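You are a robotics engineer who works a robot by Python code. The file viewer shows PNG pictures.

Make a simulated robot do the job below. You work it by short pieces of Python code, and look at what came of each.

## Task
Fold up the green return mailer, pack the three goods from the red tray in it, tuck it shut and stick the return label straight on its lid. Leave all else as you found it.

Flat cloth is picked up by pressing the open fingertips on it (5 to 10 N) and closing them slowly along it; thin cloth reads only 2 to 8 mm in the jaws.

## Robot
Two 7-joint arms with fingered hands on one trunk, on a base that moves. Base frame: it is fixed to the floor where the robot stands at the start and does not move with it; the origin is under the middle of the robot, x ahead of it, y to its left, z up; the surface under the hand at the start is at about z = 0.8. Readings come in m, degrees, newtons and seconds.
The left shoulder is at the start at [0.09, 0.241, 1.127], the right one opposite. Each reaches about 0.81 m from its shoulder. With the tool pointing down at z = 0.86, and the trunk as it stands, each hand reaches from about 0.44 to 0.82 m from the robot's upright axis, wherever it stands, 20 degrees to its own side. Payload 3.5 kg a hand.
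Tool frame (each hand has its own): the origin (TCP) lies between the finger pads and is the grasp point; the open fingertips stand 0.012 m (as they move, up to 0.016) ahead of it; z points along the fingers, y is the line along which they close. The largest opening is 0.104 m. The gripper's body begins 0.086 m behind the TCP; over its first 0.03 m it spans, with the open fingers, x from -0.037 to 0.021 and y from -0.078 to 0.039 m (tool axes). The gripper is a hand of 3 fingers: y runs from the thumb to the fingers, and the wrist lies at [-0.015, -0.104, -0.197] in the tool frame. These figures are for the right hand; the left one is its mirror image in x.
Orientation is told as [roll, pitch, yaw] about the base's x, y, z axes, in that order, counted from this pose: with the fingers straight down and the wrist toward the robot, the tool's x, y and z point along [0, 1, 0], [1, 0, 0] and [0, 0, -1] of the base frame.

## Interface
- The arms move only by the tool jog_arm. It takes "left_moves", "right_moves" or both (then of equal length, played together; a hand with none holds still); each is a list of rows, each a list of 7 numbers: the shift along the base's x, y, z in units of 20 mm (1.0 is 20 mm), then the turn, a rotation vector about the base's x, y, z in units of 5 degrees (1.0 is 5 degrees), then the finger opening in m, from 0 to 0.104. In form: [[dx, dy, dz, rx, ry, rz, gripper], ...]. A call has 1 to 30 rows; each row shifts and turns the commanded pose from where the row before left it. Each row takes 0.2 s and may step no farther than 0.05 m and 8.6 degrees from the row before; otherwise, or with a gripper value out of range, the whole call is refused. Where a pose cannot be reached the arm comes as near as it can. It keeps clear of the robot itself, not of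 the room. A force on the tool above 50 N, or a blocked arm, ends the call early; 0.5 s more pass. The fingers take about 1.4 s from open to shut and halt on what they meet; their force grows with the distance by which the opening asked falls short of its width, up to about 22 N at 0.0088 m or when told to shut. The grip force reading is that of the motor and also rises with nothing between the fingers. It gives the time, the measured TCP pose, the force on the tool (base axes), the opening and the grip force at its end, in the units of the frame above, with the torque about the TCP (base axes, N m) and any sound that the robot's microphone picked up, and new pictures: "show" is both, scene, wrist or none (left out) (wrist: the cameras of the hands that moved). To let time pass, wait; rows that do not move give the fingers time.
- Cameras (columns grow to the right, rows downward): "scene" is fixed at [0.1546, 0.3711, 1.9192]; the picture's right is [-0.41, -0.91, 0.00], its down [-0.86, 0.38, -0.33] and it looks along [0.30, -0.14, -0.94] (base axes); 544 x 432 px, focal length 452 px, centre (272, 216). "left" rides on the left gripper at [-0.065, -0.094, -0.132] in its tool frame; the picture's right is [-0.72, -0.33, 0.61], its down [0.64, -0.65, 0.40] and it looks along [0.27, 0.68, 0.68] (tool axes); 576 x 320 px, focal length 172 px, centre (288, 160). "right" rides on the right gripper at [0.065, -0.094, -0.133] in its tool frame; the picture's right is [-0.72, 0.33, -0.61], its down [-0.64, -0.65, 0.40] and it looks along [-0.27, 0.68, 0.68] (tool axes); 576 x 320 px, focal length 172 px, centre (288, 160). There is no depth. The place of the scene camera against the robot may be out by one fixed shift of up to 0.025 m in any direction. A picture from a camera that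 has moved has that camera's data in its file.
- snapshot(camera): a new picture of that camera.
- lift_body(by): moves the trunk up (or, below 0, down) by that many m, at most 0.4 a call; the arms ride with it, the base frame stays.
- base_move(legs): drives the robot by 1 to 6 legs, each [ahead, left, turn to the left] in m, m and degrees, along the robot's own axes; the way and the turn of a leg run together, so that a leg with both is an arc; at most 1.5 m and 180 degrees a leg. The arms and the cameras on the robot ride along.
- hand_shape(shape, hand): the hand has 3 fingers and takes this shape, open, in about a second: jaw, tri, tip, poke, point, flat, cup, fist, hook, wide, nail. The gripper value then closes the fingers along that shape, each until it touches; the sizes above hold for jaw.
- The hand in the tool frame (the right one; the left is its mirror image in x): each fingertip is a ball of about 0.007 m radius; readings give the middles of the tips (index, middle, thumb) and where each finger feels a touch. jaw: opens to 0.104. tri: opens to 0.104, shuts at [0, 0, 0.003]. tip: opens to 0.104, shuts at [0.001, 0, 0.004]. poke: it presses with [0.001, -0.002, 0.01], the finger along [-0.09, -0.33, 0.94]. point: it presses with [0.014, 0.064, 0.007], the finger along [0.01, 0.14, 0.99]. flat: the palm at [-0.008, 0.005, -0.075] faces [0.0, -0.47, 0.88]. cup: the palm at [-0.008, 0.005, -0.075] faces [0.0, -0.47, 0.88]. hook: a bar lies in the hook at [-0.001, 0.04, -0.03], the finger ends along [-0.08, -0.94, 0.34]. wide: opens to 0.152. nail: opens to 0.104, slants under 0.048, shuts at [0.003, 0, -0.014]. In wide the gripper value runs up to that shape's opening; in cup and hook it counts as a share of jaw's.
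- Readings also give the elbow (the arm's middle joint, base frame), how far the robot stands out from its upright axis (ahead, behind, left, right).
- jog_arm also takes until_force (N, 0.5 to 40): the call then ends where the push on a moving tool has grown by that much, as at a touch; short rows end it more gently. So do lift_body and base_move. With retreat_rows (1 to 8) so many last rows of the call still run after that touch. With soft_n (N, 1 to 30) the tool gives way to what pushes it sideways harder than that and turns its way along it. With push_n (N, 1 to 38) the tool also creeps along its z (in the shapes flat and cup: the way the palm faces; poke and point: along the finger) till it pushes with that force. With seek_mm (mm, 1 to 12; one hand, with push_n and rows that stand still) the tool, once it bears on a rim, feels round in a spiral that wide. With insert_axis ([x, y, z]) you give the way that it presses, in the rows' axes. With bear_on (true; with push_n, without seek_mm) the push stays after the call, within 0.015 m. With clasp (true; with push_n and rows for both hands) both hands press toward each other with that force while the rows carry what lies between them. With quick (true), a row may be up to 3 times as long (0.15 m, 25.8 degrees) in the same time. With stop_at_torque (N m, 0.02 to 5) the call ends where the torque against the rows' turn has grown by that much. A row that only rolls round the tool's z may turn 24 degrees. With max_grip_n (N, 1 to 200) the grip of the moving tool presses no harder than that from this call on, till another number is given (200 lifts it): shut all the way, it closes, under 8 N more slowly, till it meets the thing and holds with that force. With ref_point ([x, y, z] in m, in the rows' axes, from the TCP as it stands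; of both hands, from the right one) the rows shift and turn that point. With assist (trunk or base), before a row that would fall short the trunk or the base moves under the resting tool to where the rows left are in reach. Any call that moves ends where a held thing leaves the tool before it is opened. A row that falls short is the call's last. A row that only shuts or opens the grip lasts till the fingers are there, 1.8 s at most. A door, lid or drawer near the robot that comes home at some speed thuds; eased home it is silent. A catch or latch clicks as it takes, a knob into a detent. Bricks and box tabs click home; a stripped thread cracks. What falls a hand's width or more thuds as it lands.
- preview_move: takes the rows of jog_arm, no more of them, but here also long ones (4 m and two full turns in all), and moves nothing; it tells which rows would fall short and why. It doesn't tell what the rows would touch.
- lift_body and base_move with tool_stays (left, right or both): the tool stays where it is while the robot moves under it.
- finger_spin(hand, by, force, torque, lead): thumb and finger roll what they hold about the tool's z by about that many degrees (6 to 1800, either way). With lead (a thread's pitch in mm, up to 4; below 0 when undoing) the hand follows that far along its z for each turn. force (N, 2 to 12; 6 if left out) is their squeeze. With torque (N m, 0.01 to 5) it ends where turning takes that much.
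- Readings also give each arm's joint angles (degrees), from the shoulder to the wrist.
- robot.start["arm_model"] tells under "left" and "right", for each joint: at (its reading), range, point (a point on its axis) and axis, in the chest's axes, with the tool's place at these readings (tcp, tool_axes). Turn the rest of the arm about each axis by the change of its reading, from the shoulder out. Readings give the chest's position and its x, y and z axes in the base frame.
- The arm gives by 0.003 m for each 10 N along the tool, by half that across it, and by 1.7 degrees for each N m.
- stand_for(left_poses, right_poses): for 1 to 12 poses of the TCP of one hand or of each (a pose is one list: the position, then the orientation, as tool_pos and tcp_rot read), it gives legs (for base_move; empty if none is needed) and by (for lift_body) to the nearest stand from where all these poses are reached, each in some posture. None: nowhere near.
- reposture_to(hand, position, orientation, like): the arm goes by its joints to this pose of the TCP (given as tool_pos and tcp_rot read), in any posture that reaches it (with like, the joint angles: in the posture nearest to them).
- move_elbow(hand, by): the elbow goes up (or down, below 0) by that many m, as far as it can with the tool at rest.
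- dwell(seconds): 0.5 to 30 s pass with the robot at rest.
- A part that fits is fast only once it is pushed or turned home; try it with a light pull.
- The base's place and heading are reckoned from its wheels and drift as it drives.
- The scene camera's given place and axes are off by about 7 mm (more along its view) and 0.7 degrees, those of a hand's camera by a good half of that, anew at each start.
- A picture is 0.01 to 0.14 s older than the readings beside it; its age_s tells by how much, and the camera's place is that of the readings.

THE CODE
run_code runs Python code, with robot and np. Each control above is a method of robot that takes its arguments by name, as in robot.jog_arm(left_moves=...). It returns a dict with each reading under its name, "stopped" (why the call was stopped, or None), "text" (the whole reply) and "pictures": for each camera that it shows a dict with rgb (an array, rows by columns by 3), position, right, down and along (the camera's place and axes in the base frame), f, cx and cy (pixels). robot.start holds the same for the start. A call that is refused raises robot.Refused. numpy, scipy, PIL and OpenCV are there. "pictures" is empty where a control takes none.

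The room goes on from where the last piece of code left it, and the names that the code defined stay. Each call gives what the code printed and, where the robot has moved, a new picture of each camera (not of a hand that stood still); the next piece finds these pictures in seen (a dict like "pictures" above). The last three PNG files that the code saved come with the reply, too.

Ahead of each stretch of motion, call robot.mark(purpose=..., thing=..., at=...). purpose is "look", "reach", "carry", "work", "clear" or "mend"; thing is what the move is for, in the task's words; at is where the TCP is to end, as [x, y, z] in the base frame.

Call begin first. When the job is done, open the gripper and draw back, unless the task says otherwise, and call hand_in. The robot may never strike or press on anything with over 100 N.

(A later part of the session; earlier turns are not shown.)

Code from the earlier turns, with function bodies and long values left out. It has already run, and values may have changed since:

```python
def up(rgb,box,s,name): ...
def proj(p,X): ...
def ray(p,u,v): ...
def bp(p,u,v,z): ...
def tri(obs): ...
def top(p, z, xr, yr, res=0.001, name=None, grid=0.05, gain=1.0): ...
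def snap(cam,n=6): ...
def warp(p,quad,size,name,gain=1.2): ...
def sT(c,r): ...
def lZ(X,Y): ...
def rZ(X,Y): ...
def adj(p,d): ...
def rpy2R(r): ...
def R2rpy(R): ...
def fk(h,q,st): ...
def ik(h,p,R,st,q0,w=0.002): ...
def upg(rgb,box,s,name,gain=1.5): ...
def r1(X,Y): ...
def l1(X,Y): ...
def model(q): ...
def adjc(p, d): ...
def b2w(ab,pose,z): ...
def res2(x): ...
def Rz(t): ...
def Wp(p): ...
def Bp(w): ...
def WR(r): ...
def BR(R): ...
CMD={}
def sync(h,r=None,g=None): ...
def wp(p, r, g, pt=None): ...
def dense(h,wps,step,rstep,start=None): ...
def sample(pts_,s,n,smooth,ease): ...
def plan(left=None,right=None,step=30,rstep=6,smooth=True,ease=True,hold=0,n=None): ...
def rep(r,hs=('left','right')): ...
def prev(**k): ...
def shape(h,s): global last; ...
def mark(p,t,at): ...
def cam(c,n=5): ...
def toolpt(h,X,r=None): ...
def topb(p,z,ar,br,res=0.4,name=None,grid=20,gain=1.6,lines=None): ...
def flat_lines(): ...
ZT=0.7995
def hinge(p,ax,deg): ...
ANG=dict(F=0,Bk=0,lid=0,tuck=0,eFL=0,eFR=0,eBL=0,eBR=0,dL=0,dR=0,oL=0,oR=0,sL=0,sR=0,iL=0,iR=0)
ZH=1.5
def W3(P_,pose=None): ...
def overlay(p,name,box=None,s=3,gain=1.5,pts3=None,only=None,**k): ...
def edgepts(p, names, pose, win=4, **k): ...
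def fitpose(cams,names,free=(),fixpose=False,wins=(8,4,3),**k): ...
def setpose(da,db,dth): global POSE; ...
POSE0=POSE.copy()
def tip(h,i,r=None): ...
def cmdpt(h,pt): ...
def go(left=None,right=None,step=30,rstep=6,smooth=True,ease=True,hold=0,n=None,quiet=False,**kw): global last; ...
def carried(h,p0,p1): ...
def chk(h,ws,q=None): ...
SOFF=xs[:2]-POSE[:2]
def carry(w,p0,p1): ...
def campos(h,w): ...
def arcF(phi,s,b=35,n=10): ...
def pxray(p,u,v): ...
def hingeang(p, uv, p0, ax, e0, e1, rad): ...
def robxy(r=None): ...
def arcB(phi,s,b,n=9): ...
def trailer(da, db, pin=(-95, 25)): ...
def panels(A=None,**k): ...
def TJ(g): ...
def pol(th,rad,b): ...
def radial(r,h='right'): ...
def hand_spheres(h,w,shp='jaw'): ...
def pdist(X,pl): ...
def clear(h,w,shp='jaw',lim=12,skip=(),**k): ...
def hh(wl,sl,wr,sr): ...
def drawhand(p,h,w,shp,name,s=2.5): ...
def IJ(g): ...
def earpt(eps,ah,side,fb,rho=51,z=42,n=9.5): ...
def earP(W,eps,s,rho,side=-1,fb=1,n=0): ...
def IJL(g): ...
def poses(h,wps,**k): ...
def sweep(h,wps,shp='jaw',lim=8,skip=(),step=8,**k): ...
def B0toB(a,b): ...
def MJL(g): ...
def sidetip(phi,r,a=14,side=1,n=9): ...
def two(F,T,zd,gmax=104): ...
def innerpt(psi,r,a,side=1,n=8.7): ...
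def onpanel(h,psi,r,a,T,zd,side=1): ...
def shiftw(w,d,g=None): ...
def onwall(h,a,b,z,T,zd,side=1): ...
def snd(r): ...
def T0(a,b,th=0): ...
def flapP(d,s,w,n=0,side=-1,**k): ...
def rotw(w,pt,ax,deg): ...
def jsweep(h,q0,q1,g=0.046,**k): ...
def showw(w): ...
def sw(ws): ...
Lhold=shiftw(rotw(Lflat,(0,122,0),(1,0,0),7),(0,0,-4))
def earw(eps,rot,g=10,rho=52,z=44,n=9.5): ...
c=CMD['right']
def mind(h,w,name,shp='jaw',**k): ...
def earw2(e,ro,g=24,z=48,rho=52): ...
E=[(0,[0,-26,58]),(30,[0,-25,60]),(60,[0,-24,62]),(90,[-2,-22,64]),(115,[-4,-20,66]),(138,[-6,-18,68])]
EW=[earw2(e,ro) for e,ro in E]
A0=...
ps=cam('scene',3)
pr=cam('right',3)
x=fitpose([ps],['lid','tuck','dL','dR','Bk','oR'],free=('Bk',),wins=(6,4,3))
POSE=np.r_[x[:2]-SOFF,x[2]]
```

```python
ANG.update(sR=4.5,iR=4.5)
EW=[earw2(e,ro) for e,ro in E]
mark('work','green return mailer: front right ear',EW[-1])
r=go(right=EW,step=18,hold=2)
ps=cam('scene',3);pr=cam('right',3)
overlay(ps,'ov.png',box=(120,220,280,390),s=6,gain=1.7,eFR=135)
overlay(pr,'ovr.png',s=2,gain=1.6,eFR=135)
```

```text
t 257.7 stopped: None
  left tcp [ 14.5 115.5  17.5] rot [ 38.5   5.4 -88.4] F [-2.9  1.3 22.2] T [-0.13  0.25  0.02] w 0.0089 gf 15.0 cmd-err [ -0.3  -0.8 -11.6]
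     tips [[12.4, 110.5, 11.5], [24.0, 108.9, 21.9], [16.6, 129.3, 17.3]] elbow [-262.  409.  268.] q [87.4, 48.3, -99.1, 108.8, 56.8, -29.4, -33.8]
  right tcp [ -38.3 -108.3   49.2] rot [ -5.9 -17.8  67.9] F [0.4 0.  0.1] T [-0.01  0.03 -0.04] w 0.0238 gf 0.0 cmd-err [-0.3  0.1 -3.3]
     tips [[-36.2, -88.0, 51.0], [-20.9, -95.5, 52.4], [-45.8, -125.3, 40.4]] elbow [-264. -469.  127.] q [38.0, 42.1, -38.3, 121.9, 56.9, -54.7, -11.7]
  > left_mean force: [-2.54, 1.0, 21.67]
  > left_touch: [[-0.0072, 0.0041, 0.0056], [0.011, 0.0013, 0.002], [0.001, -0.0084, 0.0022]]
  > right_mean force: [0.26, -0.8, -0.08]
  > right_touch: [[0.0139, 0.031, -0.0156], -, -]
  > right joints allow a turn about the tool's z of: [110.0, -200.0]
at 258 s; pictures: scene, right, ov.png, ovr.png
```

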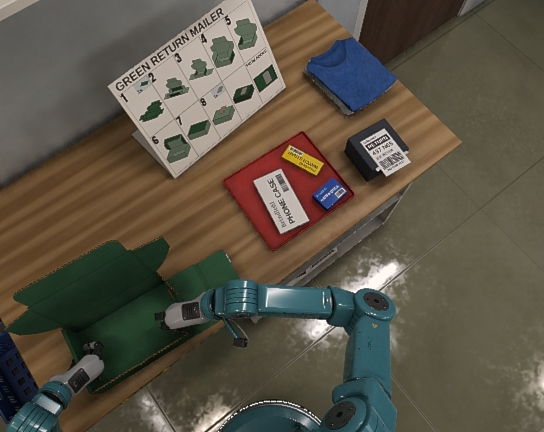

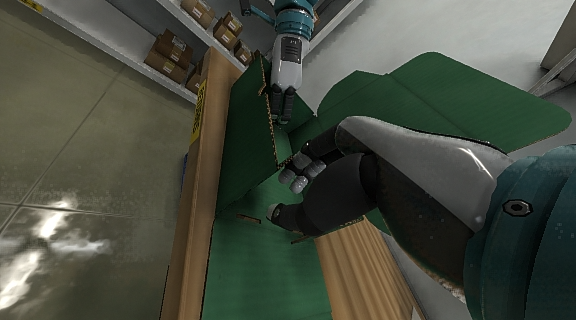

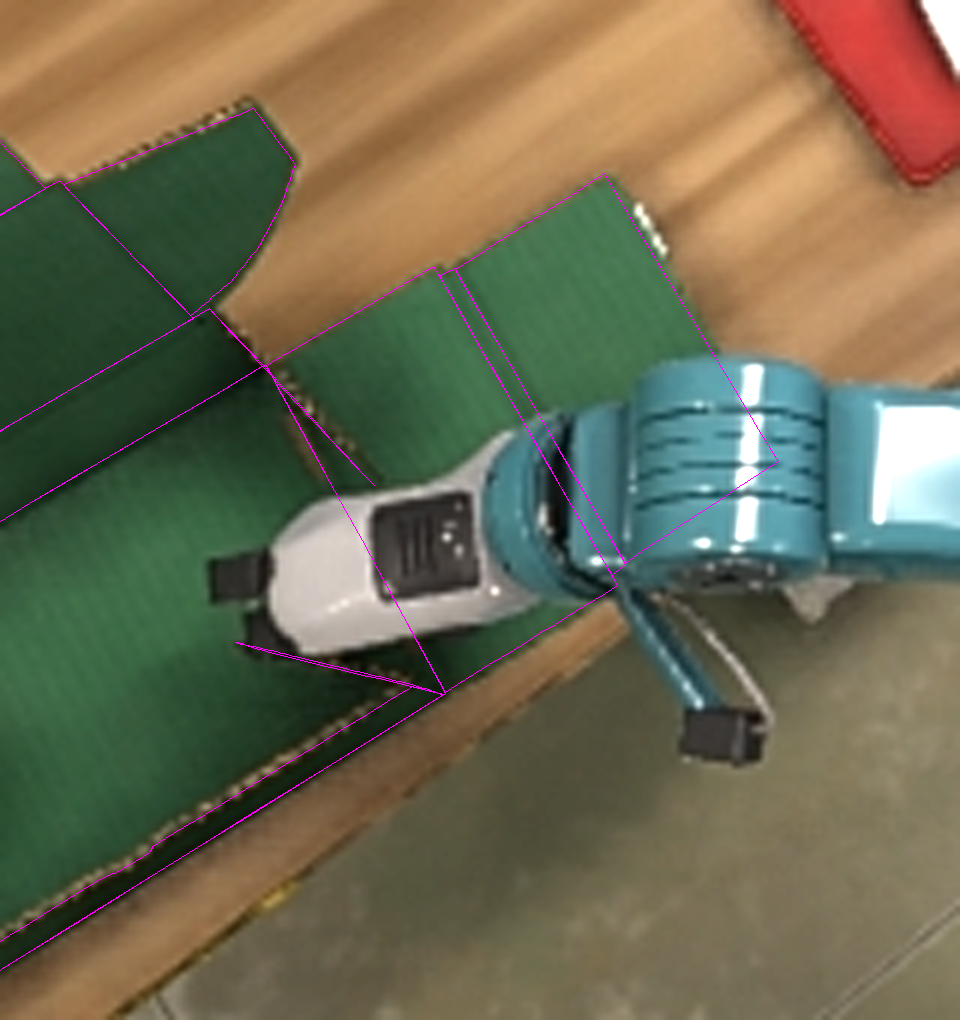

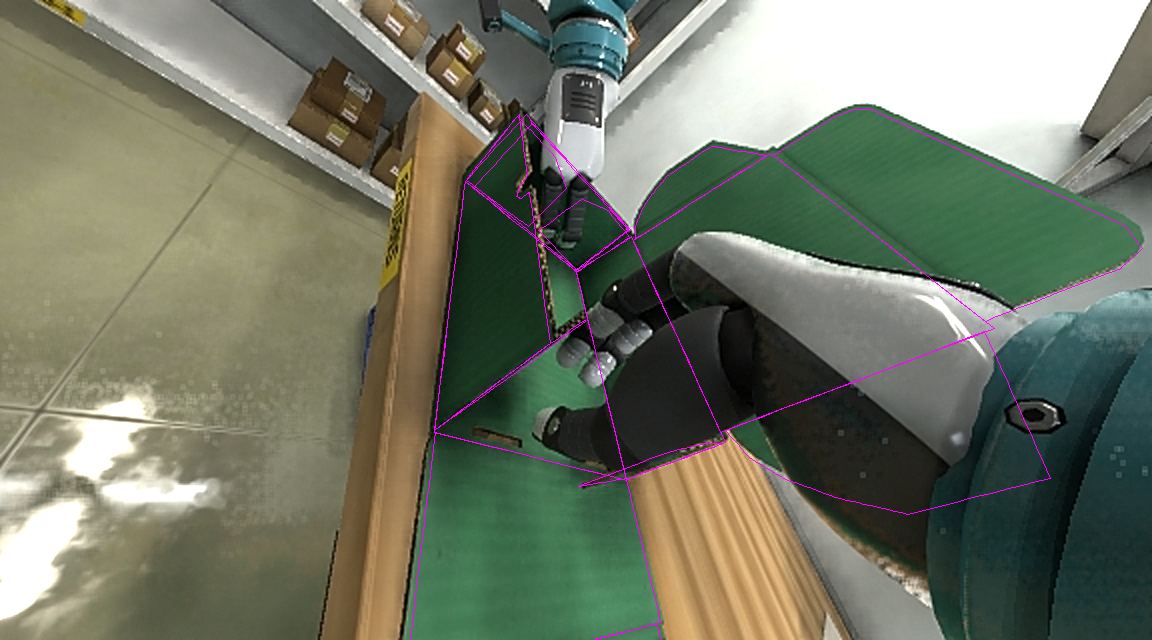

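```python
w=earw2(150,[-7,-17,69])
print(clear('right',w,eFR=150));sw([w])
mark('work','green return mailer: front right ear',w)
r=go(right=[w],step=6,hold=8)
pr=cam('right',3);ps=cam('scene',3)
overlay(ps,'ov.png',box=(120,270,240,390),s=7,gain=1.9,eFR=140)
overlay(pr,'ovr.png',box=(190,30,400,260),s=4,gain=2.0,eFR=140)
```

```text
{'F': (10, 39), 'eFR': (0, 21)}
[ -46. -100.   46.] [ -7. -17.  69.] 24 thumb [ -52. -116.   38.] index [-44. -79.  48.]
t 260.4 stopped: None
  left tcp [ 14.5 115.5  17.5] rot [ 38.5   5.4 -88.4] F [-2.7  1.4 21.9] T [-0.16  0.24  0.  ] w 0.0089 gf 15.4 cmd-err [ -0.3  -0.8 -11.6]
     tips [[12.4, 110.5, 11.5], [24.0, 108.9, 21.9], [16.6, 129.3, 17.3]] elbow [-262.  409.  268.] q [87.4, 48.3, -99.1, 108.8, 56.8, -29.4, -33.8]
  right tcp [ -47.  -101.5   47.7] rot [ -6.6 -17.   68.8] F [ 0.1 -0.7 -0.3] T [ 0.05 -0.02  0.  ] w 0.0238 gf 0.0 cmd-err [ 1.1  1.9 -1.4]
     tips [[-45.8, -82.2, 48.1], [-29.8, -88.5, 50.8], [-54.2, -118.7, 39.1]] elbow [-262. -465.  122.] q [38.3, 41.2, -39.4, 123.2, 54.7, -56.2, -10.5]
  > left_mean force: [-2.59, 0.97, 22.03]
  > left_touch: [[-0.0067, 0.004, 0.006], [0.0106, 0.0018, 0.0023], [0.0013, -0.0077, 0.0019]]
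  > right_mean force: [0.65, -0.18, -0.07]
  > right_touch: [[0.0155, 0.0304, -0.0159], -, -]
  > right joints allow a turn about the tool's z of: [110.0, -210.0]
at 260 s; pictures: scene, right, ov.png, ovr.png
```

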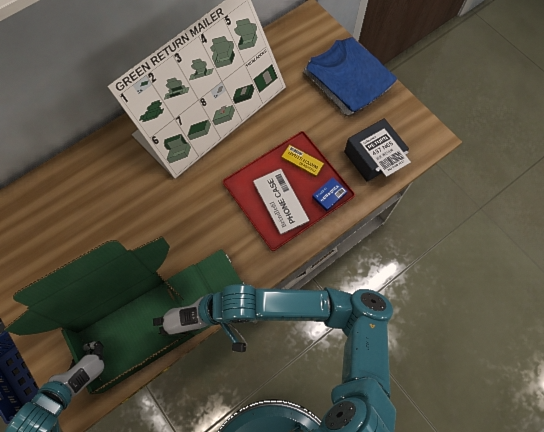

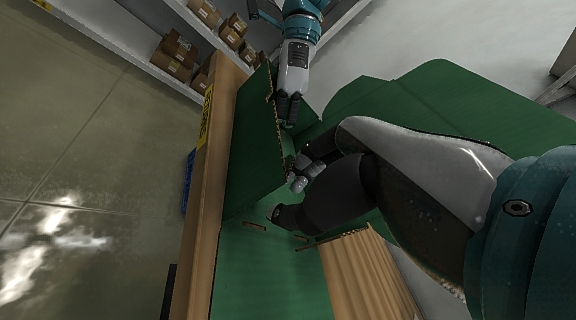

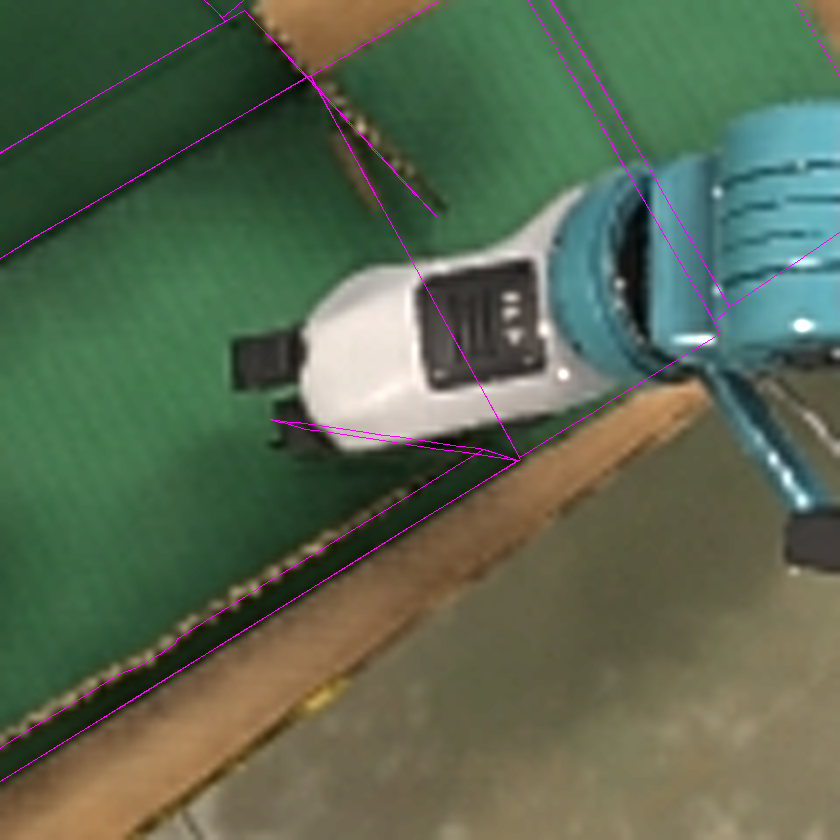

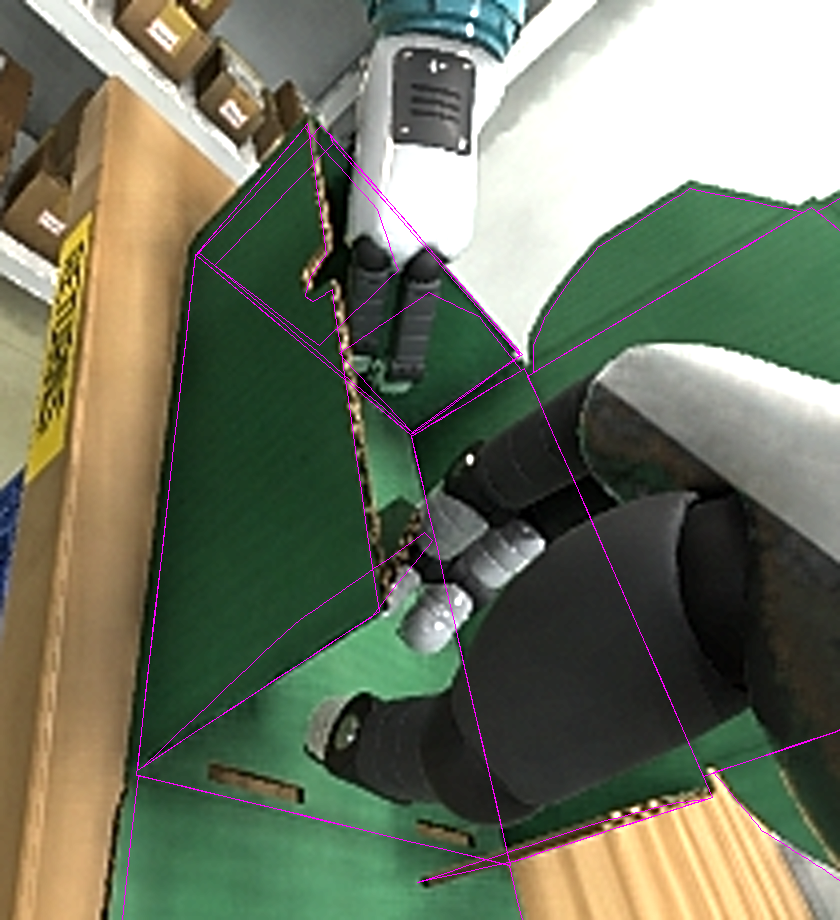

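```python
for ro in ([-7,-17,69],[-5,-17,78],[0,-17,82],[0,-17,88]):
    w=earw2(163,ro);print(ro,clear('right',w,eFR=163));sw([w])
w=earw2(163,[-3,-17,80])
chk('right',[w])
```

```text
[-7, -17, 69] {'F': (0, 39), 'eFR': (0, 39)}
[-54. -93.  46.] [ -7. -17.  69.] 24 thumb [ -60. -110.   38.] index [-52. -72.  48.]
[-5, -17, 78] {'F': (7, 39), 'eFR': (0, 21)}
[-53. -92.  46.] [ -5. -17.  78.] 24 thumb [ -57. -110.   38.] index [-55. -72.  48.]
[0, -17, 82] {'F': (12, 40), 'eFR': (0, 21)}
[-53. -91.  46.] [  0. -17.  82.] 24 thumb [ -55. -109.   37.] index [-56. -71.  48.]
[0, -17, 88] {'eFR': (0, 21)}
[-50. -91.  46.] [ -0. -17.  88.] 24 thumb [ -51. -109.   37.] index [-55. -71.  48.]
right [-53. -92.  46.] [ -3. -17.  80.] q [ 42.  39. -40. 115.  73. -59. -28.] err 0.0 elbow [-248. -455.  129.] wrist [ -75. -248.  205.]
at 260 s; pictures: none, as the robot has not moved
```

```python
def tedge(b):
    P=[Bp(np.r_[POSE0[:2],ZT]+Rz(POSE0[2])@np.array([-178,bb,0])/1000) for bb in(-400,300)]
    return P[0][0]+(P[1][0]-P[0][0])*(b-P[0][1])/(P[1][1]-P[0][1])
print([(b,round(tedge(b))) for b in(120,0,-120,-200,-260,-320,-380)])
def tblclear(h,w,shp='jaw'):
    X,R_=hand_spheres(h,w,shp)
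    da=np.array([max(0,tedge(x[1])-x[0]) for x in X]);dz=np.maximum(0,X[:,2]);d=np.hypot(da,dz)-R_;i=np.argmin(d);return round(d[i]),int(i)
def panpt(phi,s,ri,a,n=9):
    # point under the right inner wall (outer wall at phi, each strip crease at s), ri from the strip
    To=hinge((0,-119,ZH),(-1,0,0),phi)@hinge((0,-198,ZH),(-1,0,0),s)@hinge((0,-205,ZH),(-1,0,0),s)
    return (To@[a,-205-ri,ZH-n,1])[:3]+[0,-2,0]
def raisew(phi,s,ri,a,ro,g):
    n=25.
    for _ in range(8):
        w=wp(panpt(phi,s,ri,a,n),ro,g,IJ(g));d,i=mind('right',shiftw(w,(0,2,0)),'iR',oR=phi,sR=s,iR=s);n-=d*0.8
    return w,n,i
S=[(12,8,48,-50,[0,-46,40],104),(25,10,48,-46,[0,-46,42],104),(40,10,48,-38,[0,-47,48],104),(55,10,50,-25,[-3,-48,58],100),(72,10,52,-10,[-6,-48,70],96),(88,11,54,2,[-10,-46,80],92)]
RW=[]
for phi,s,ri,a,ro,g in S:
    w,n,i=raisew(phi,s,ri,a,ro,g);RW.append(w)
    print(phi,'n',round(n),i,clear('right',w,oR=phi,sR=s,iR=s,eFR=88,eBR=88,skip=('table',)),tblclear('right',w))
sw(RW);chk('right',RW,np.array([10,40,-10,110,80,-50,-30.]))
```

```text
[(120, -123), (0, -112), (-120, -100), (-200, -92), (-260, -87), (-320, -81), (-380, -75)]
12 n 13 20 {'iR': (1, 20), 'table': (-63, 43)} (20, 43)
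25 n 9 23 {'iR': (1, 23), 'table': (-27, 43)} (12, 43)
40 n 9 23 {'iR': (2, 23), 'table': (0, 43)} (0, 43)
55 n 9 23 {'iR': (2, 23)} (25, 43)
72 n 9 23 {'iR': (2, 23)} (46, 43)
88 n 9 23 {'iR': (2, 23)} (57, 43)
[ -80. -286.   -9.] [  0. -46.  40.] 104 thumb [-110. -311.  -54.] index [ -50. -253.   31.]
[ -75. -272.   26.] [  0. -46.  42.] 104 thumb [-104. -299.  -19.] index [ -46. -239.   66.]
[ -62. -254.   54.] [  0. -47.  48.] 104 thumb [ -88. -282.    8.] index [ -38. -218.   95.]
[ -42. -229.   78.] [ -3. -48.  58.] 100 thumb [ -61. -260.   34.] index [ -25. -191.  119.]
[ -18. -193.   97.] [ -6. -48.  70.] 96 thumb [ -30. -226.   54.] index [ -10. -154.  136.]
[   0. -153.  106.] [-10. -46.  80.] 92 thumb [  -5. -188.   65.] index [   2. -113.  141.]
right [ -80. -286.   -9.] [  0. -46.  40.] q [-20.  26.  15. 116. 109. -36. -82.] err 0.0 elbow [-512. -442.   84.] wrist [-234. -436.   53.]
right [ -75. -272.   26.] [  0. -46.  42.] q [-20.  31.  14. 122. 105. -33. -72.] err 0.0 elbow [-501. -466.   95.] wrist [-224. -427.   88.]
right [ -62. -254.   54.] [  0. -47.  48.] q [-14.  36.  12. 122. 106. -35. -68.] err 0.0 elbow [-469. -482.   97.] wrist [-195. -424.  112.]
right [ -42. -229.   78.] [ -3. -48.  58.] q [ -3.  39.   6. 119. 107. -40. -66.] err 0.0 elbow [-421. -488.   95.] wrist [-153. -415.  133.]
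right [ -18. -193.   97.] [ -6. -48.  70.] q [ 12.  39.  -2. 112. 108. -48. -66.] err 0.0 elbow [-359. -477.   93.] wrist [ -98. -395.  152.]
right [   0. -153.  106.] [-10. -46.  80.] q [ 25.  36. -11. 106. 105. -54. -66.] err 0.0 elbow [-309. -457.   94.] wrist [ -56. -361.  167.]
at 260 s; pictures: none, as the robot has not moved
```

```python
S=[(12,8,48,-50,[0,-46,36],104),(25,10,48,-51,[0,-46,36],100),(40,10,48,-48,[0,-47,42],88),(55,10,50,-33,[-3,-48,54],84),(72,10,52,-13,[-6,-48,70],84),(88,11,54,2,[-10,-46,82],84)]
RW=[raisew(*s_)[0] for s_ in S]
Rins=wp((-50,-253,14),[0,-46,36],104,IJ(104))
Rpre=shiftw(Rins,(-50,-24,0))
wE=earw2(163,[-3,-17,80])
AP=[earw2(125,[-3,-19,72]),earw2(85,[-2,-22,64]),wp((-62,-190,70),[0,-30,54],50,IJ(50)),wp((-100,-255,62),[0,-42,42],90,IJ(90)),shiftw(Rpre,(0,0,12)),Rpre]
def pathchk(h,start,wps,**k):
    c0=CMD[h];CMD[h]=start;P_=poses(h,wps,step=8,rstep=3);CMD[h]=c0
    t=[(tblclear(h,w),np.round(Bp(w[0])).tolist()) for w in P_];print('table',min(t))
    o={}
    for w in P_:
        for n,(d,j) in clear(h,w,lim=10,**k).items():
            if n!='table' and (n not in o or d<o[n][0]): o[n]=(d,j,np.round(Bp(w[0])).tolist())
    print(o)
pathchk('right',wE,AP,eFR=85,rollR=0,skip=('eFR',))
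pathchk('right',AP[1],AP[2:],eFR=85,rollR=5)
pathchk('right',Rpre,[Rins],eFR=85,rollR=5)
pathchk('right',Rins,RW,skip=('iR','oR','sR'),eFR=85)
chk('right',[wE]+AP+[Rins]+RW)
def zdir(roll): return [np.sin(np.radians(roll)),0,-np.cos(np.radians(roll))]
FO=[]
for psi,r_,a,T,ro in [(50,57,8,(0,-160,62),14),(80,58,12,(6,-137,58),18),(105,58,14,(9,-134,54),22),(130,58,16,(12,-134,47),26),(155,57,18,(15,-134,37),31),(176,55,20,(17,-134,29),35)]:
    w=onpanel('right',psi,r_,a,T,zdir(ro),side=-1);w=shiftw(w,(0,-1,0));FO.append(w)
    print(psi,clear('right',w,oR=90,sR=psi/2,iR=psi/2,eFR=90,eBR=90))
sw(FO);chk('right',FO,np.array([25,36,-11,106,105,-54,-66.]))
```

```text
table ((7, 32), [-132.0, -308.0, -26.0])
{}
table ((7, 32), [-132.0, -308.0, -26.0])
{'eFR': (7, 18, [-35.0, -159.0, 46.0]), 'oR': (-2, 43, [-35.0, -159.0, 46.0]), 'sR': (0, 43, [-48.0, -179.0, 52.0]), 'iR': (-4, 43, [-62.0, -199.0, 56.0])}
table ((6, 32), [-127.0, -305.0, -26.0])
{'iR': (8, 18, [-82.0, -284.0, -26.0])}
table ((11, 32), [-82.0, -284.0, -22.0])
{}
right [-53. -92.  46.] [ -3. -17.  80.] q [ 42.  39. -40. 115.  73. -59. -28.] err 0.0 elbow [-248. -455.  129.] wrist [ -75. -248.  205.]
right [ -31. -119.   45.] [ -3. -19.  72.] q [ 38.  42. -36. 115.  71. -54. -25.] err 0.0 elbow [-265. -471.  131.] wrist [ -77. -275.  198.]
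right [ -33. -155.   44.] [ -2. -22.  64.] q [ 29.  48. -28. 120.  69. -48. -21.] err 0.0 elbow [-302. -499.  134.] wrist [-101. -312.  188.]
right [ -75. -218.   57.] [ -0. -30.  54.] q [ -3.  55.  -3. 131.  75. -35. -25.] err 0.0 elbow [-402. -540.  151.] wrist [-174. -380.  175.]
right [-127. -287.   29.] [ -0. -42.  42.] q [-31.  28.  23. 130. 103. -37. -70.] err 0.0 elbow [-551. -460.  117.] wrist [-272. -439.  106.]
right [-132. -308.  -14.] [ -0. -46.  36.] q [-30.  16.  24. 120. 111. -42. -89.] err 0.0 elbow [-569. -403.   94.] wrist [-297. -446.   48.]
right [-132. -308.  -26.] [ -0. -46.  36.] q [-29.  15.  24. 118. 112. -43. -91.] err 0.0 elbow [-567. -398.   90.] wrist [-297. -446.   36.]
right [ -82. -284.  -26.] [ -0. -46.  36.] q [-20.  18.  16. 115. 104. -37. -84.] err 0.0 elbow [-524. -408.   71.] wrist [-247. -422.   36.]
right [ -82. -284.  -10.] [ -0. -46.  36.] q [-21.  20.  17. 119. 103. -35. -79.] err 0.0 elbow [-525. -417.   76.] wrist [-247. -423.   52.]
right [ -82. -270.   26.] [ -0. -46.  36.] q [-22.  23.  16. 127.  93. -32. -66.] err 0.0 elbow [-525. -429.   82.] wrist [-246. -408.   88.]
right [ -72. -247.   59.] [ -0. -47.  42.] q [-17.  27.  14. 129.  91. -35. -58.] err 0.0 elbow [-496. -449.   82.] wrist [-222. -403.  118.]
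right [ -49. -223.   84.] [ -3. -48.  54.] q [ -5.  32.  10. 124.  96. -41. -58.] err 0.0 elbow [-439. -463.   78.] wrist [-173. -402.  139.]
right [ -20. -189.  102.] [ -6. -48.  70.] q [ 13.  33.   2. 113. 102. -54. -63.] err 0.0 elbow [-360. -456.   77.] wrist [-100. -391.  157.]
right [   2. -151.  109.] [-10. -46.  82.] q [ 26.  30.  -7. 104. 102. -61. -66.] err 0.0 elbow [-302. -434.   83.] wrist [ -47. -360.  170.]
50 {'iR': (0, 23)}
80 {'eBR': (10, 43), 'oR': (9, 43), 'iR': (0, 23)}
105 {'eBR': (7, 43), 'oR': (6, 43), 'iR': (0, 23)}
130 {'eFR': (11, 40), 'eBR': (7, 43), 'oR': (6, 43), 'sR': (10, 39), 'iR': (-1, 23)}
155 {'eFR': (9, 40), 'eBR': (6, 43), 'oR': (5, 43), 'sR': (11, 38), 'iR': (-1, 23)}
176 {'eFR': (9, 40), 'eBR': (6, 43), 'oR': (5, 43), 'sR': (7, 13), 'iR': (-1, 23)}
[   3. -122.  100.] [-18. -41.  84.] 92 thumb [  -0. -161.   63.] index [  2. -78. 131.]
[   8. -100.   85.] [-21. -32.  86.] 77 thumb [   6. -138.   59.] index [  7. -58. 105.]
[ 10. -96.  70.] [-23. -18.  86.] 69 thumb [   9. -135.   55.] index [  9. -54.  78.]
[ 12. -99.  54.] [-26.  -6.  87.] 58 thumb [  12. -135.   47.] index [ 11. -62.  52.]
[  15. -107.   39.] [-31.   3.  87.] 40 thumb [  15. -134.   37.] index [ 13. -79.  31.]
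[  17. -117.   31.] [-35.   4.  85.] 20 thumb [  17. -134.   29.] index [  15. -100.   23.]
right [   3. -122.  100.] [-18. -41.  84.] q [ 27.  34. -16. 110.  93. -50. -62.] err 0.0 elbow [-298. -447.   92.] wrist [ -63. -322.  177.]
right [   8. -100.   85.] [-21. -32.  86.] q [ 32.  32. -23. 111.  78. -52. -53.] err 0.0 elbow [-278. -434.   95.] wrist [ -62. -285.  191.]
right [ 10. -96.  70.] [-23. -18.  86.] q [ 39.  31. -29. 113.  63. -61. -44.] err 0.0 elbow [-252. -422.  105.] wrist [ -62. -249.  216.]
right [ 12. -99.  54.] [-26.  -6.  87.] q [ 44.  29. -36. 113.  51. -69. -40.] err 0.0 elbow [-233. -410.  112.] wrist [ -67. -216.  227.]
right [  15. -107.   39.] [-31.   3.  87.] q [ 44.  29. -40. 115.  42. -72. -40.] err 0.0 elbow [-231. -407.  112.] wrist [ -79. -198.  220.]
right [  17. -117.   31.] [-35.   4.  85.] q [ 42.  30. -41. 117.  36. -70. -39.] err 0.0 elbow [-242. -413.  107.] wrist [ -92. -200.  208.]
at 260 s; pictures: none, as the robot has not moved
```

```python
mark('work','green return mailer: front right ear',wE)
r=go(right=[wE],step=7,hold=3,quiet=True)
print(r['stopped'],r['right_contact_force'])
mark('reach','green return mailer: right side wall',Rins)
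r=go(right=AP[:3],step=24,quiet=True)
print(r['stopped'],r['right_contact_force'])
Lt2=shiftw(rotw(Lhold,(0,122,0),(1,0,0),-6.5),(0,0,1.5))
r=go(left=[Lt2],right=AP[3:],step=28)
ps=cam('scene',3);pr=cam('right',3)
x=fitpose([ps],['lid','tuck','dL','dR','Bk','oR'],free=('Bk','rollR'),wins=(10,6,3),rollR=4)
overlay(ps,'ov.png',box=(120,220,280,390),s=6,gain=1.7,eFR=85,rollR=x[4])
overlay(pr,'ovr.png',box=(150,0,450,320),s=3,gain=1.6,eFR=85,rollR=x[4])
```

```text
None [0.4, -0.8, -0.1]
None [0.3, -0.1, 0.6]
t 265.3 stopped: None
  left tcp [ 15.1 116.5  17.9] rot [ 38.   -0.2 -88.2] F [-1.5 -1.3 16.3] T [0.21 0.19 0.26] w 0.0088 gf 15.3 cmd-err [-0.9 -1.1 -9.7]
     tips [[12.1, 110.2, 13.1], [24.6, 110.5, 22.8], [17.1, 130.2, 16.3]] elbow [-273.  420.  271.] q [86.9, 50.3, -99.9, 107.7, 62.5, -22.5, -37.6]
  right tcp [-132.1 -309.6  -27.8] rot [ -0.1 -45.8  36.3] F [-0.2 -0.3  0.1] T [-0.01  0.01 -0.01] w 0.0968 gf 0.1 cmd-err [0.1 2.  1.4]
     tips [[-102.0, -279.6, 10.8], [-90.2, -292.5, 11.0], [-163.9, -332.5, -71.8]] elbow [-452. -576.  225.] q [-37.7, 67.3, -9.1, 118.1, 53.1, 32.0, -12.1]
  > left_touch: [[-0.0071, 0.0034, 0.0054], [0.0112, 0.0015, 0.0017], [0.0004, -0.0085, 0.0013]]
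  > left joints allow a turn about the tool's z of: [220.0, -120.0]
  > right joints allow a turn about the tool's z of: [30.0, -200.0]
n [80] rms 0.42 shift [-2. -3.] turn -0.32 {'Bk': np.float64(84.0), 'rollR': np.float64(4.6)}
at 268 s; pictures: scene, right, left, ov.png, ovr.png
```

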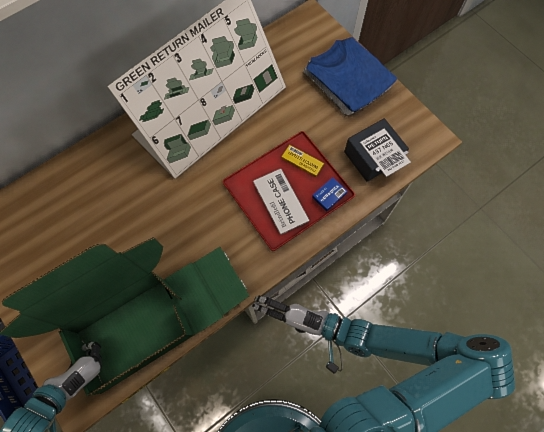

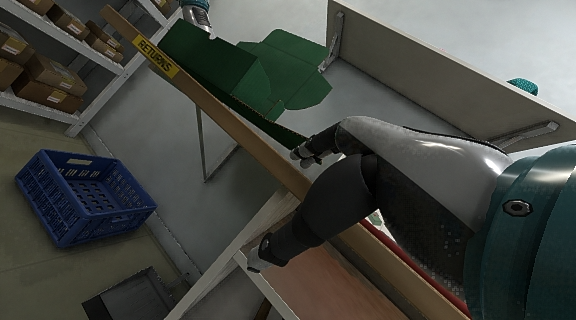

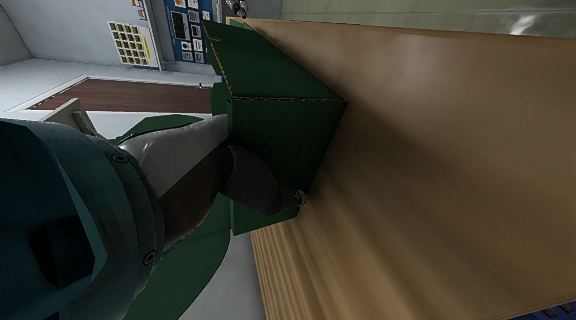

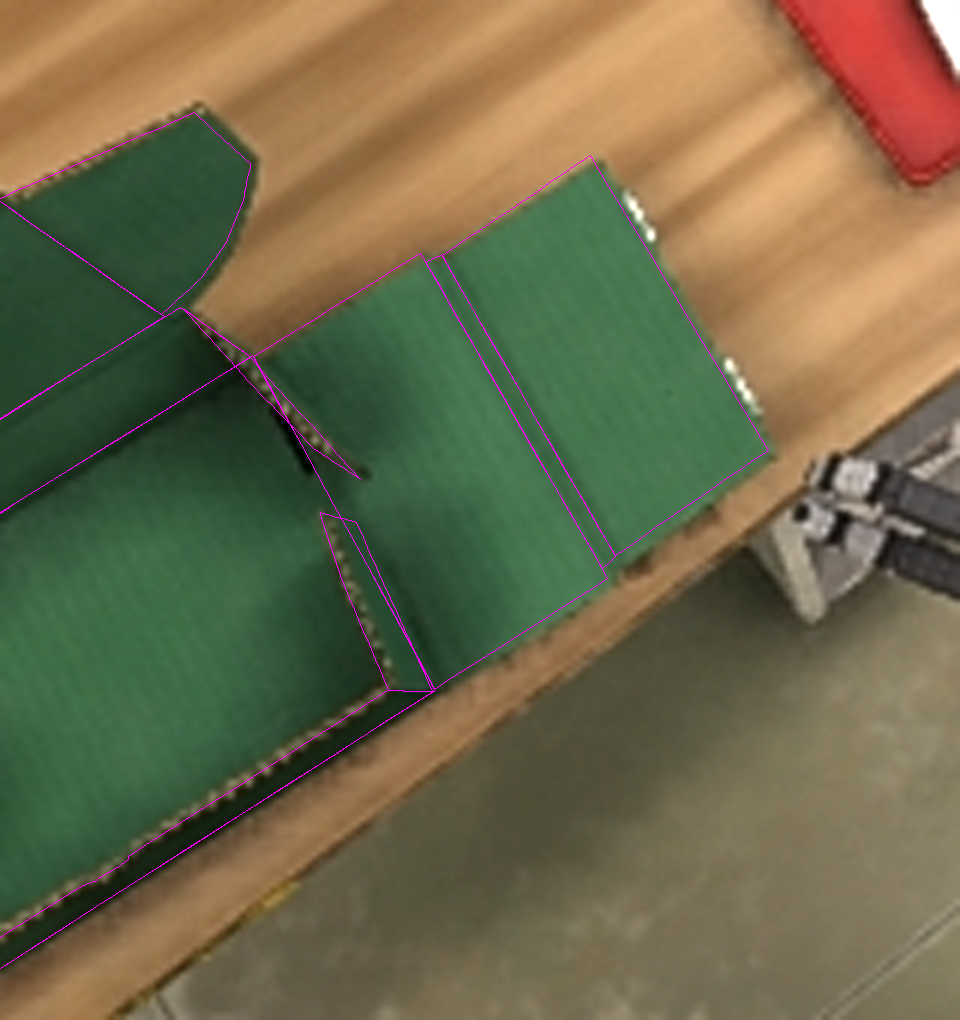

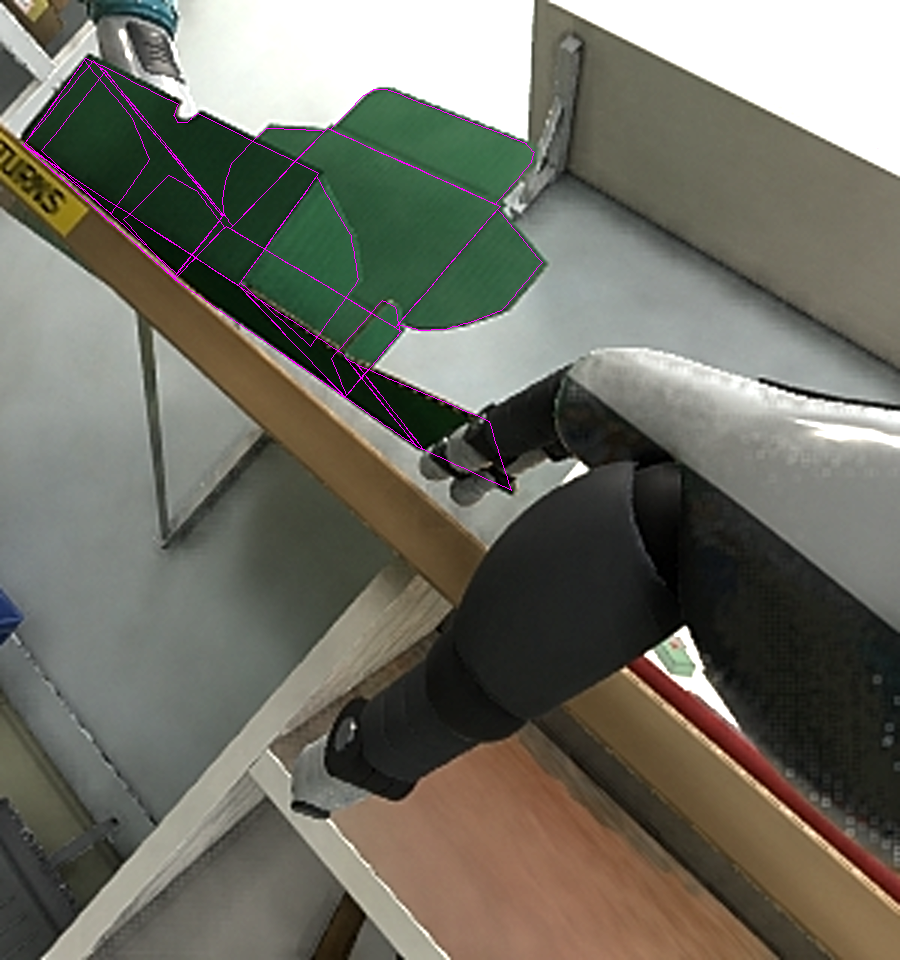

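```python
print('floor corner',np.round(Bp(bp(ps,255.5,323,0.0))))
for (u,v) in [(283,188),(234,256),(295,320),(165,320)]:
    o,d=pxray(pr,u,v)
    print((u,v),[np.round(o+d*(aa-o[0])/d[0]).tolist() for aa in(-90,-70,-50,-30)])
# table edge seen by the hand camera
for (u,v) in [(150+445/3,490/3),(150+245/3,325/3)]:
    o,d=pxray(pr,u,v);print('edge',[np.round(o+d*(aa-o[0])/d[0]).tolist() for aa in(-100,-90,-80)])
```

```text
floor corner [ -32. -279. -800.]
(283, 188) [[-90.0, -293.0, -27.0], [-70.0, -288.0, -30.0], [-50.0, -282.0, -32.0], [-30.0, -277.0, -35.0]]
(234, 256) [[-90.0, -303.0, -126.0], [-70.0, -298.0, -138.0], [-50.0, -294.0, -150.0], [-30.0, -289.0, -162.0]]
(295, 320) [[-90.0, -393.0, -115.0], [-70.0, -397.0, -126.0], [-50.0, -402.0, -137.0], [-30.0, -406.0, -148.0]]
(165, 320) [[-90.0, -291.0, -239.0], [-70.0, -285.0, -263.0], [-50.0, -279.0, -286.0], [-30.0, -273.0, -310.0]]
edge [[-100.0, -290.0, 8.0], [-90.0, -287.0, 8.0], [-80.0, -284.0, 8.0]]
edge [[-100.0, -161.0, 6.0], [-90.0, -151.0, 6.0], [-80.0, -141.0, 7.0]]
at 268 s; pictures: none, as the robot has not moved
```

```python
mark('reach','green return mailer: right side wall',Rins)
r=go(right=[shiftw(Rpre,(12,6,4)),shiftw(Rins,(0,0,4))],step=22,quiet=True)
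print(r['stopped'],r['right_contact_force'],r.get('right_touch'))
mark('work','green return mailer: right side wall',RW[2])
r=go(left=[Lhold],right=[shiftw(RW[0],(0,0,4))],n=3,quiet=True)
print(r['stopped'],r['right_contact_force'],r.get('right_touch'))
r=go(right=RW[1:3],step=18)
ps=cam('scene',3);pr=cam('right',3)
overlay(ps,'ov.png',box=(120,220,280,390),s=6,gain=1.7,eFR=88,eBR=85,oR=40,sR=10,iR=10)
overlay(pr,'ovr.png',box=(150,0,450,320),s=3,gain=1.6,eFR=88,eBR=85,oR=40,sR=10,iR=10)
```

```text
None [-0.6, -0.1, -0.5] None
None [1.5, -0.8, -0.8] [None, [-0.0059, 0.0695, -0.0223], None]
t 272.6 stopped: None
  left tcp [ 13.8 115.2  17.9] rot [ 38.5   5.5 -88.4] F [-1.3  2.5 20. ] T [-0.33  0.21 -0.11] w 0.0088 gf 14.8 cmd-err [  0.4  -0.5 -12. ]
     tips [[10.7, 109.3, 12.2], [23.3, 108.6, 22.3], [15.9, 129.0, 17.7]] elbow [-263.  410.  267.] q [87.3, 48.2, -98.9, 108.7, 57.2, -29.7, -34.3]
  right tcp [ -73.7 -250.3   58.2] rot [ -0.1 -46.6  42.3] F [-0.6 -1.7 -2.1] T [ 0.03  0.01 -0.03] w 0.0852 gf 0.0 cmd-err [1.7 2.8 1.2]
     tips [[-53.1, -223.1, 86.6], [-39.2, -234.4, 91.5], [-93.8, -268.3, 24.0]] elbow [-425. -575.  209.] q [-22.7, 66.5, -3.6, 129.1, 60.2, 8.9, -11.4]
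  > left_touch: [[-0.0079, 0.0043, 0.0072], [0.0101, 0.0009, 0.0004], [0.0015, -0.0084, 0.0024]]
  > right_touch: [[0.0097, 0.0507, 0.0039], -, -]
  > right joints allow a turn about the tool's z of: [50.0, -210.0]
at 273 s; pictures: scene, right, left, ov.png, ovr.png
```

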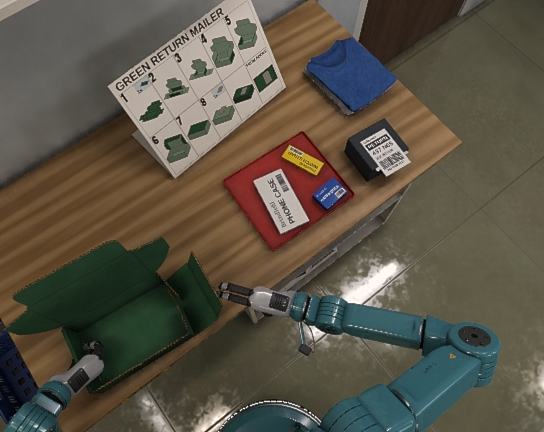

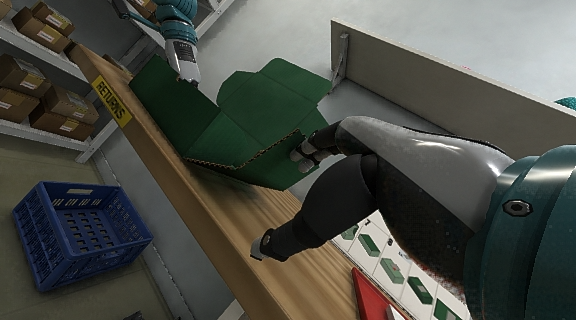

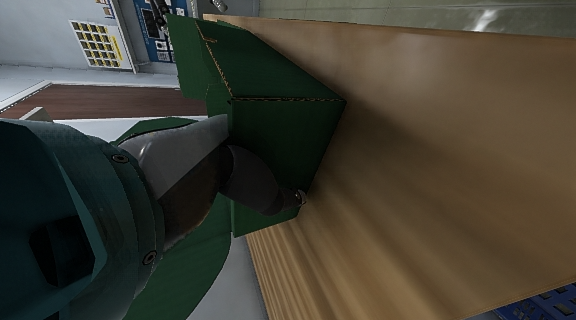

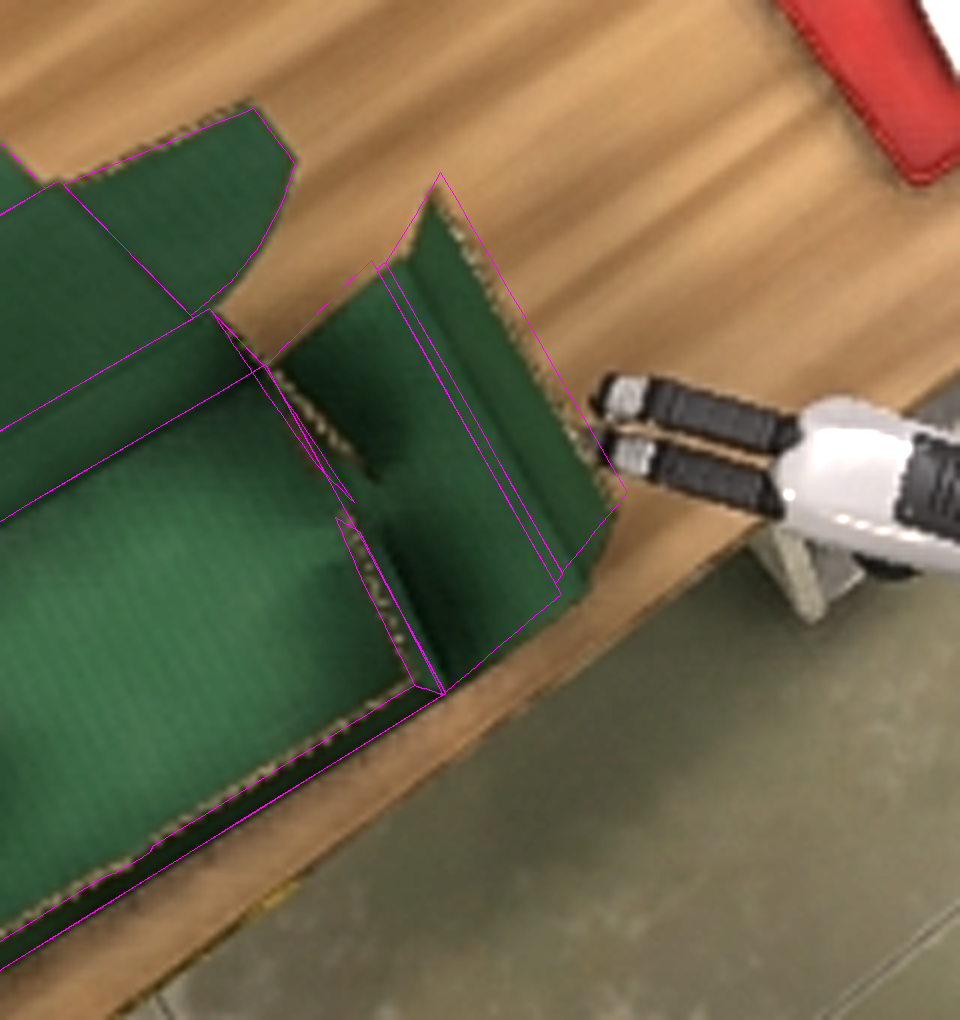

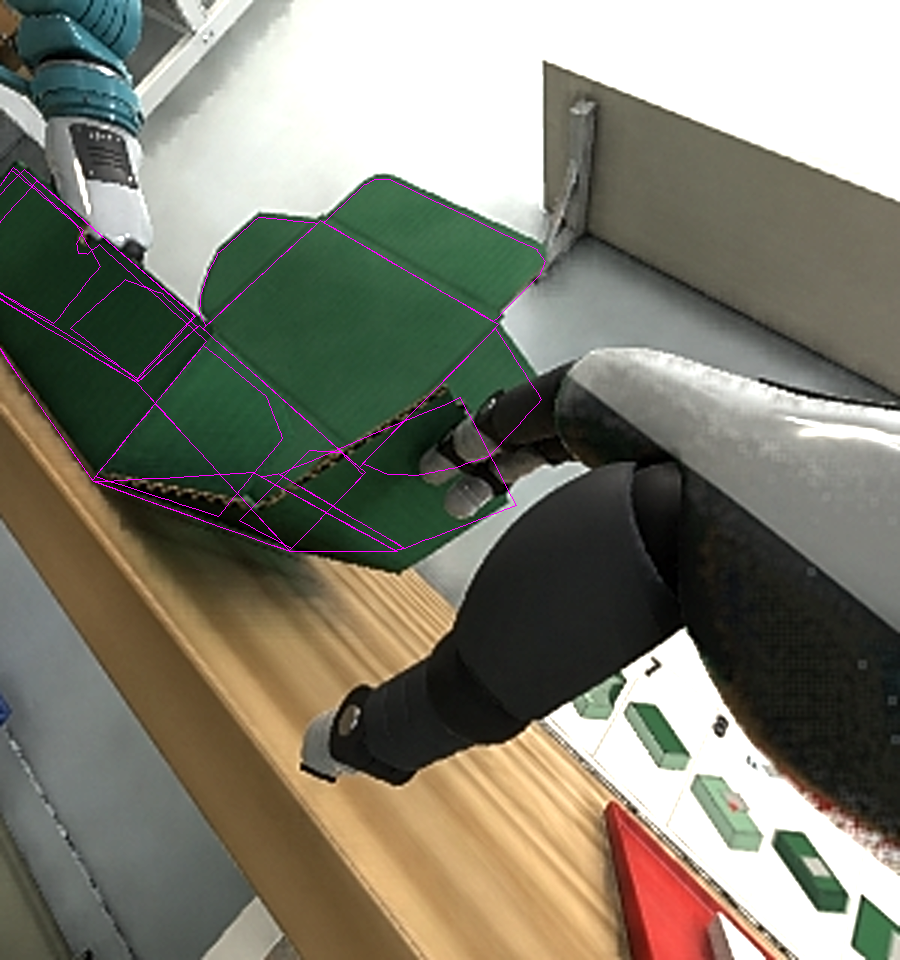

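```python
S2=[(40,22,26,-42,[0,-47,47],86),(55,21,22,-30,[-3,-47,57],82),(72,21,22,-14,[-7,-46,70],80),(89,22,26,0,[-12,-44,80],80)]
RW2=[]
for s_ in S2:
    w,n,i=raisew(*s_);RW2.append(w)
    print(s_[0],'n',round(n),i,clear('right',w,oR=s_[0],sR=s_[1],iR=s_[1],eFR=88,eBR=88))
sw([CMD['right']]+RW2);chk('right',RW2)
mark('work','green return mailer: right side wall',RW2[-1])
r=go(right=RW2[:2],step=14)
ps=cam('scene',3);pr=cam('right',3)
overlay(ps,'ov.png',box=(120,220,280,390),s=6,gain=1.7,eFR=88,eBR=85,oR=55,sR=21,iR=21)
overlay(pr,'ovr.png',box=(150,0,450,320),s=3,gain=1.6,eFR=88,eBR=85,oR=55,sR=21,iR=21)
```

```text
40 n 9 23 {'iR': (2, 23), 'table': (1, 43)}
55 n 9 23 {'iR': (2, 23)}
72 n 9 23 {'iR': (2, 23)}
89 n 9 23 {'iR': (1, 23)}
[ -72. -247.   59.] [ -0. -47.  42.] 88 thumb [ -96. -270.   20.] index [ -48. -218.   95.]
[ -63. -228.   49.] [ -0. -47.  47.] 86 thumb [ -85. -251.   10.] index [ -42. -196.   83.]
[ -45. -207.   63.] [ -3. -47.  57.] 82 thumb [ -61. -233.   26.] index [ -30. -174.   96.]
[ -21. -180.   76.] [ -7. -46.  70.] 80 thumb [ -31. -209.   40.] index [ -14. -144.  107.]
[  -1. -146.   83.] [-12. -44.  80.] 80 thumb [  -6. -178.   47.] index [   0. -109.  112.]
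right [ -63. -228.   49.] [ -0. -47.  47.] q [ -5.  69. -22. 124.  53.  12.  -3.] err 0.0 elbow [-390. -573.  209.] wrist [-199. -395.  107.]
right [ -45. -207.   63.] [ -3. -47.  57.] q [ 21.  73. -44. 120.  35.  14.  19.] err 0.0 elbow [-344. -572.  226.] wrist [-158. -391.  122.]
right [ -21. -180.   76.] [ -7. -46.  70.] q [ 45.  69. -62. 112.   1.  18.  54.] err 0.0 elbow [-299. -558.  227.] wrist [-103. -379.  138.]
right [  -1. -146.   83.] [-12. -44.  80.] q [ 61.  63. -73. 107. -10.  21.  64.] err 0.0 elbow [-257. -537.  229.] wrist [ -64. -350.  151.]
t 275.1 stopped: None
  left tcp [ 13.8 115.1  17.8] rot [ 38.5   5.5 -88.4] F [-1.5  2.2 20.7] T [-0.19  0.21 -0.06] w 0.0088 gf 15.1 cmd-err [  0.4  -0.4 -11.9]
     tips [[10.7, 109.2, 12.1], [23.3, 108.5, 22.2], [15.9, 128.9, 17.6]] elbow [-263.  410.  267.] q [87.3, 48.2, -98.9, 108.7, 57.1, -29.7, -34.2]
  right tcp [ -46.5 -208.9   65.2] rot [ -2.8 -46.8  57. ] F [-1.1 -1.3  1.3] T [ 0.05  0.03 -0.01] w 0.0852 gf 0.1 cmd-err [ 1.8  1.4 -2.1]
     tips [[-31.2, -174.8, 99.3], [-17.7, -185.8, 98.0], [-63.2, -235.5, 28.1]] elbow [-340. -574.  230.] q [23.2, 74.3, -47.0, 120.6, 39.2, 14.2, 15.3]
  > left_touch: [[-0.0067, 0.0047, 0.0058], [0.0109, 0.0013, 0.0021], [0.0013, -0.0075, 0.002]]
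  > right_touch: [[0.0101, 0.0554, 0.0107], -, -]
  > right joints allow a turn about the tool's z of: [70.0, -240.0]
at 275 s; pictures: scene, right, ov.png, ovr.png
```

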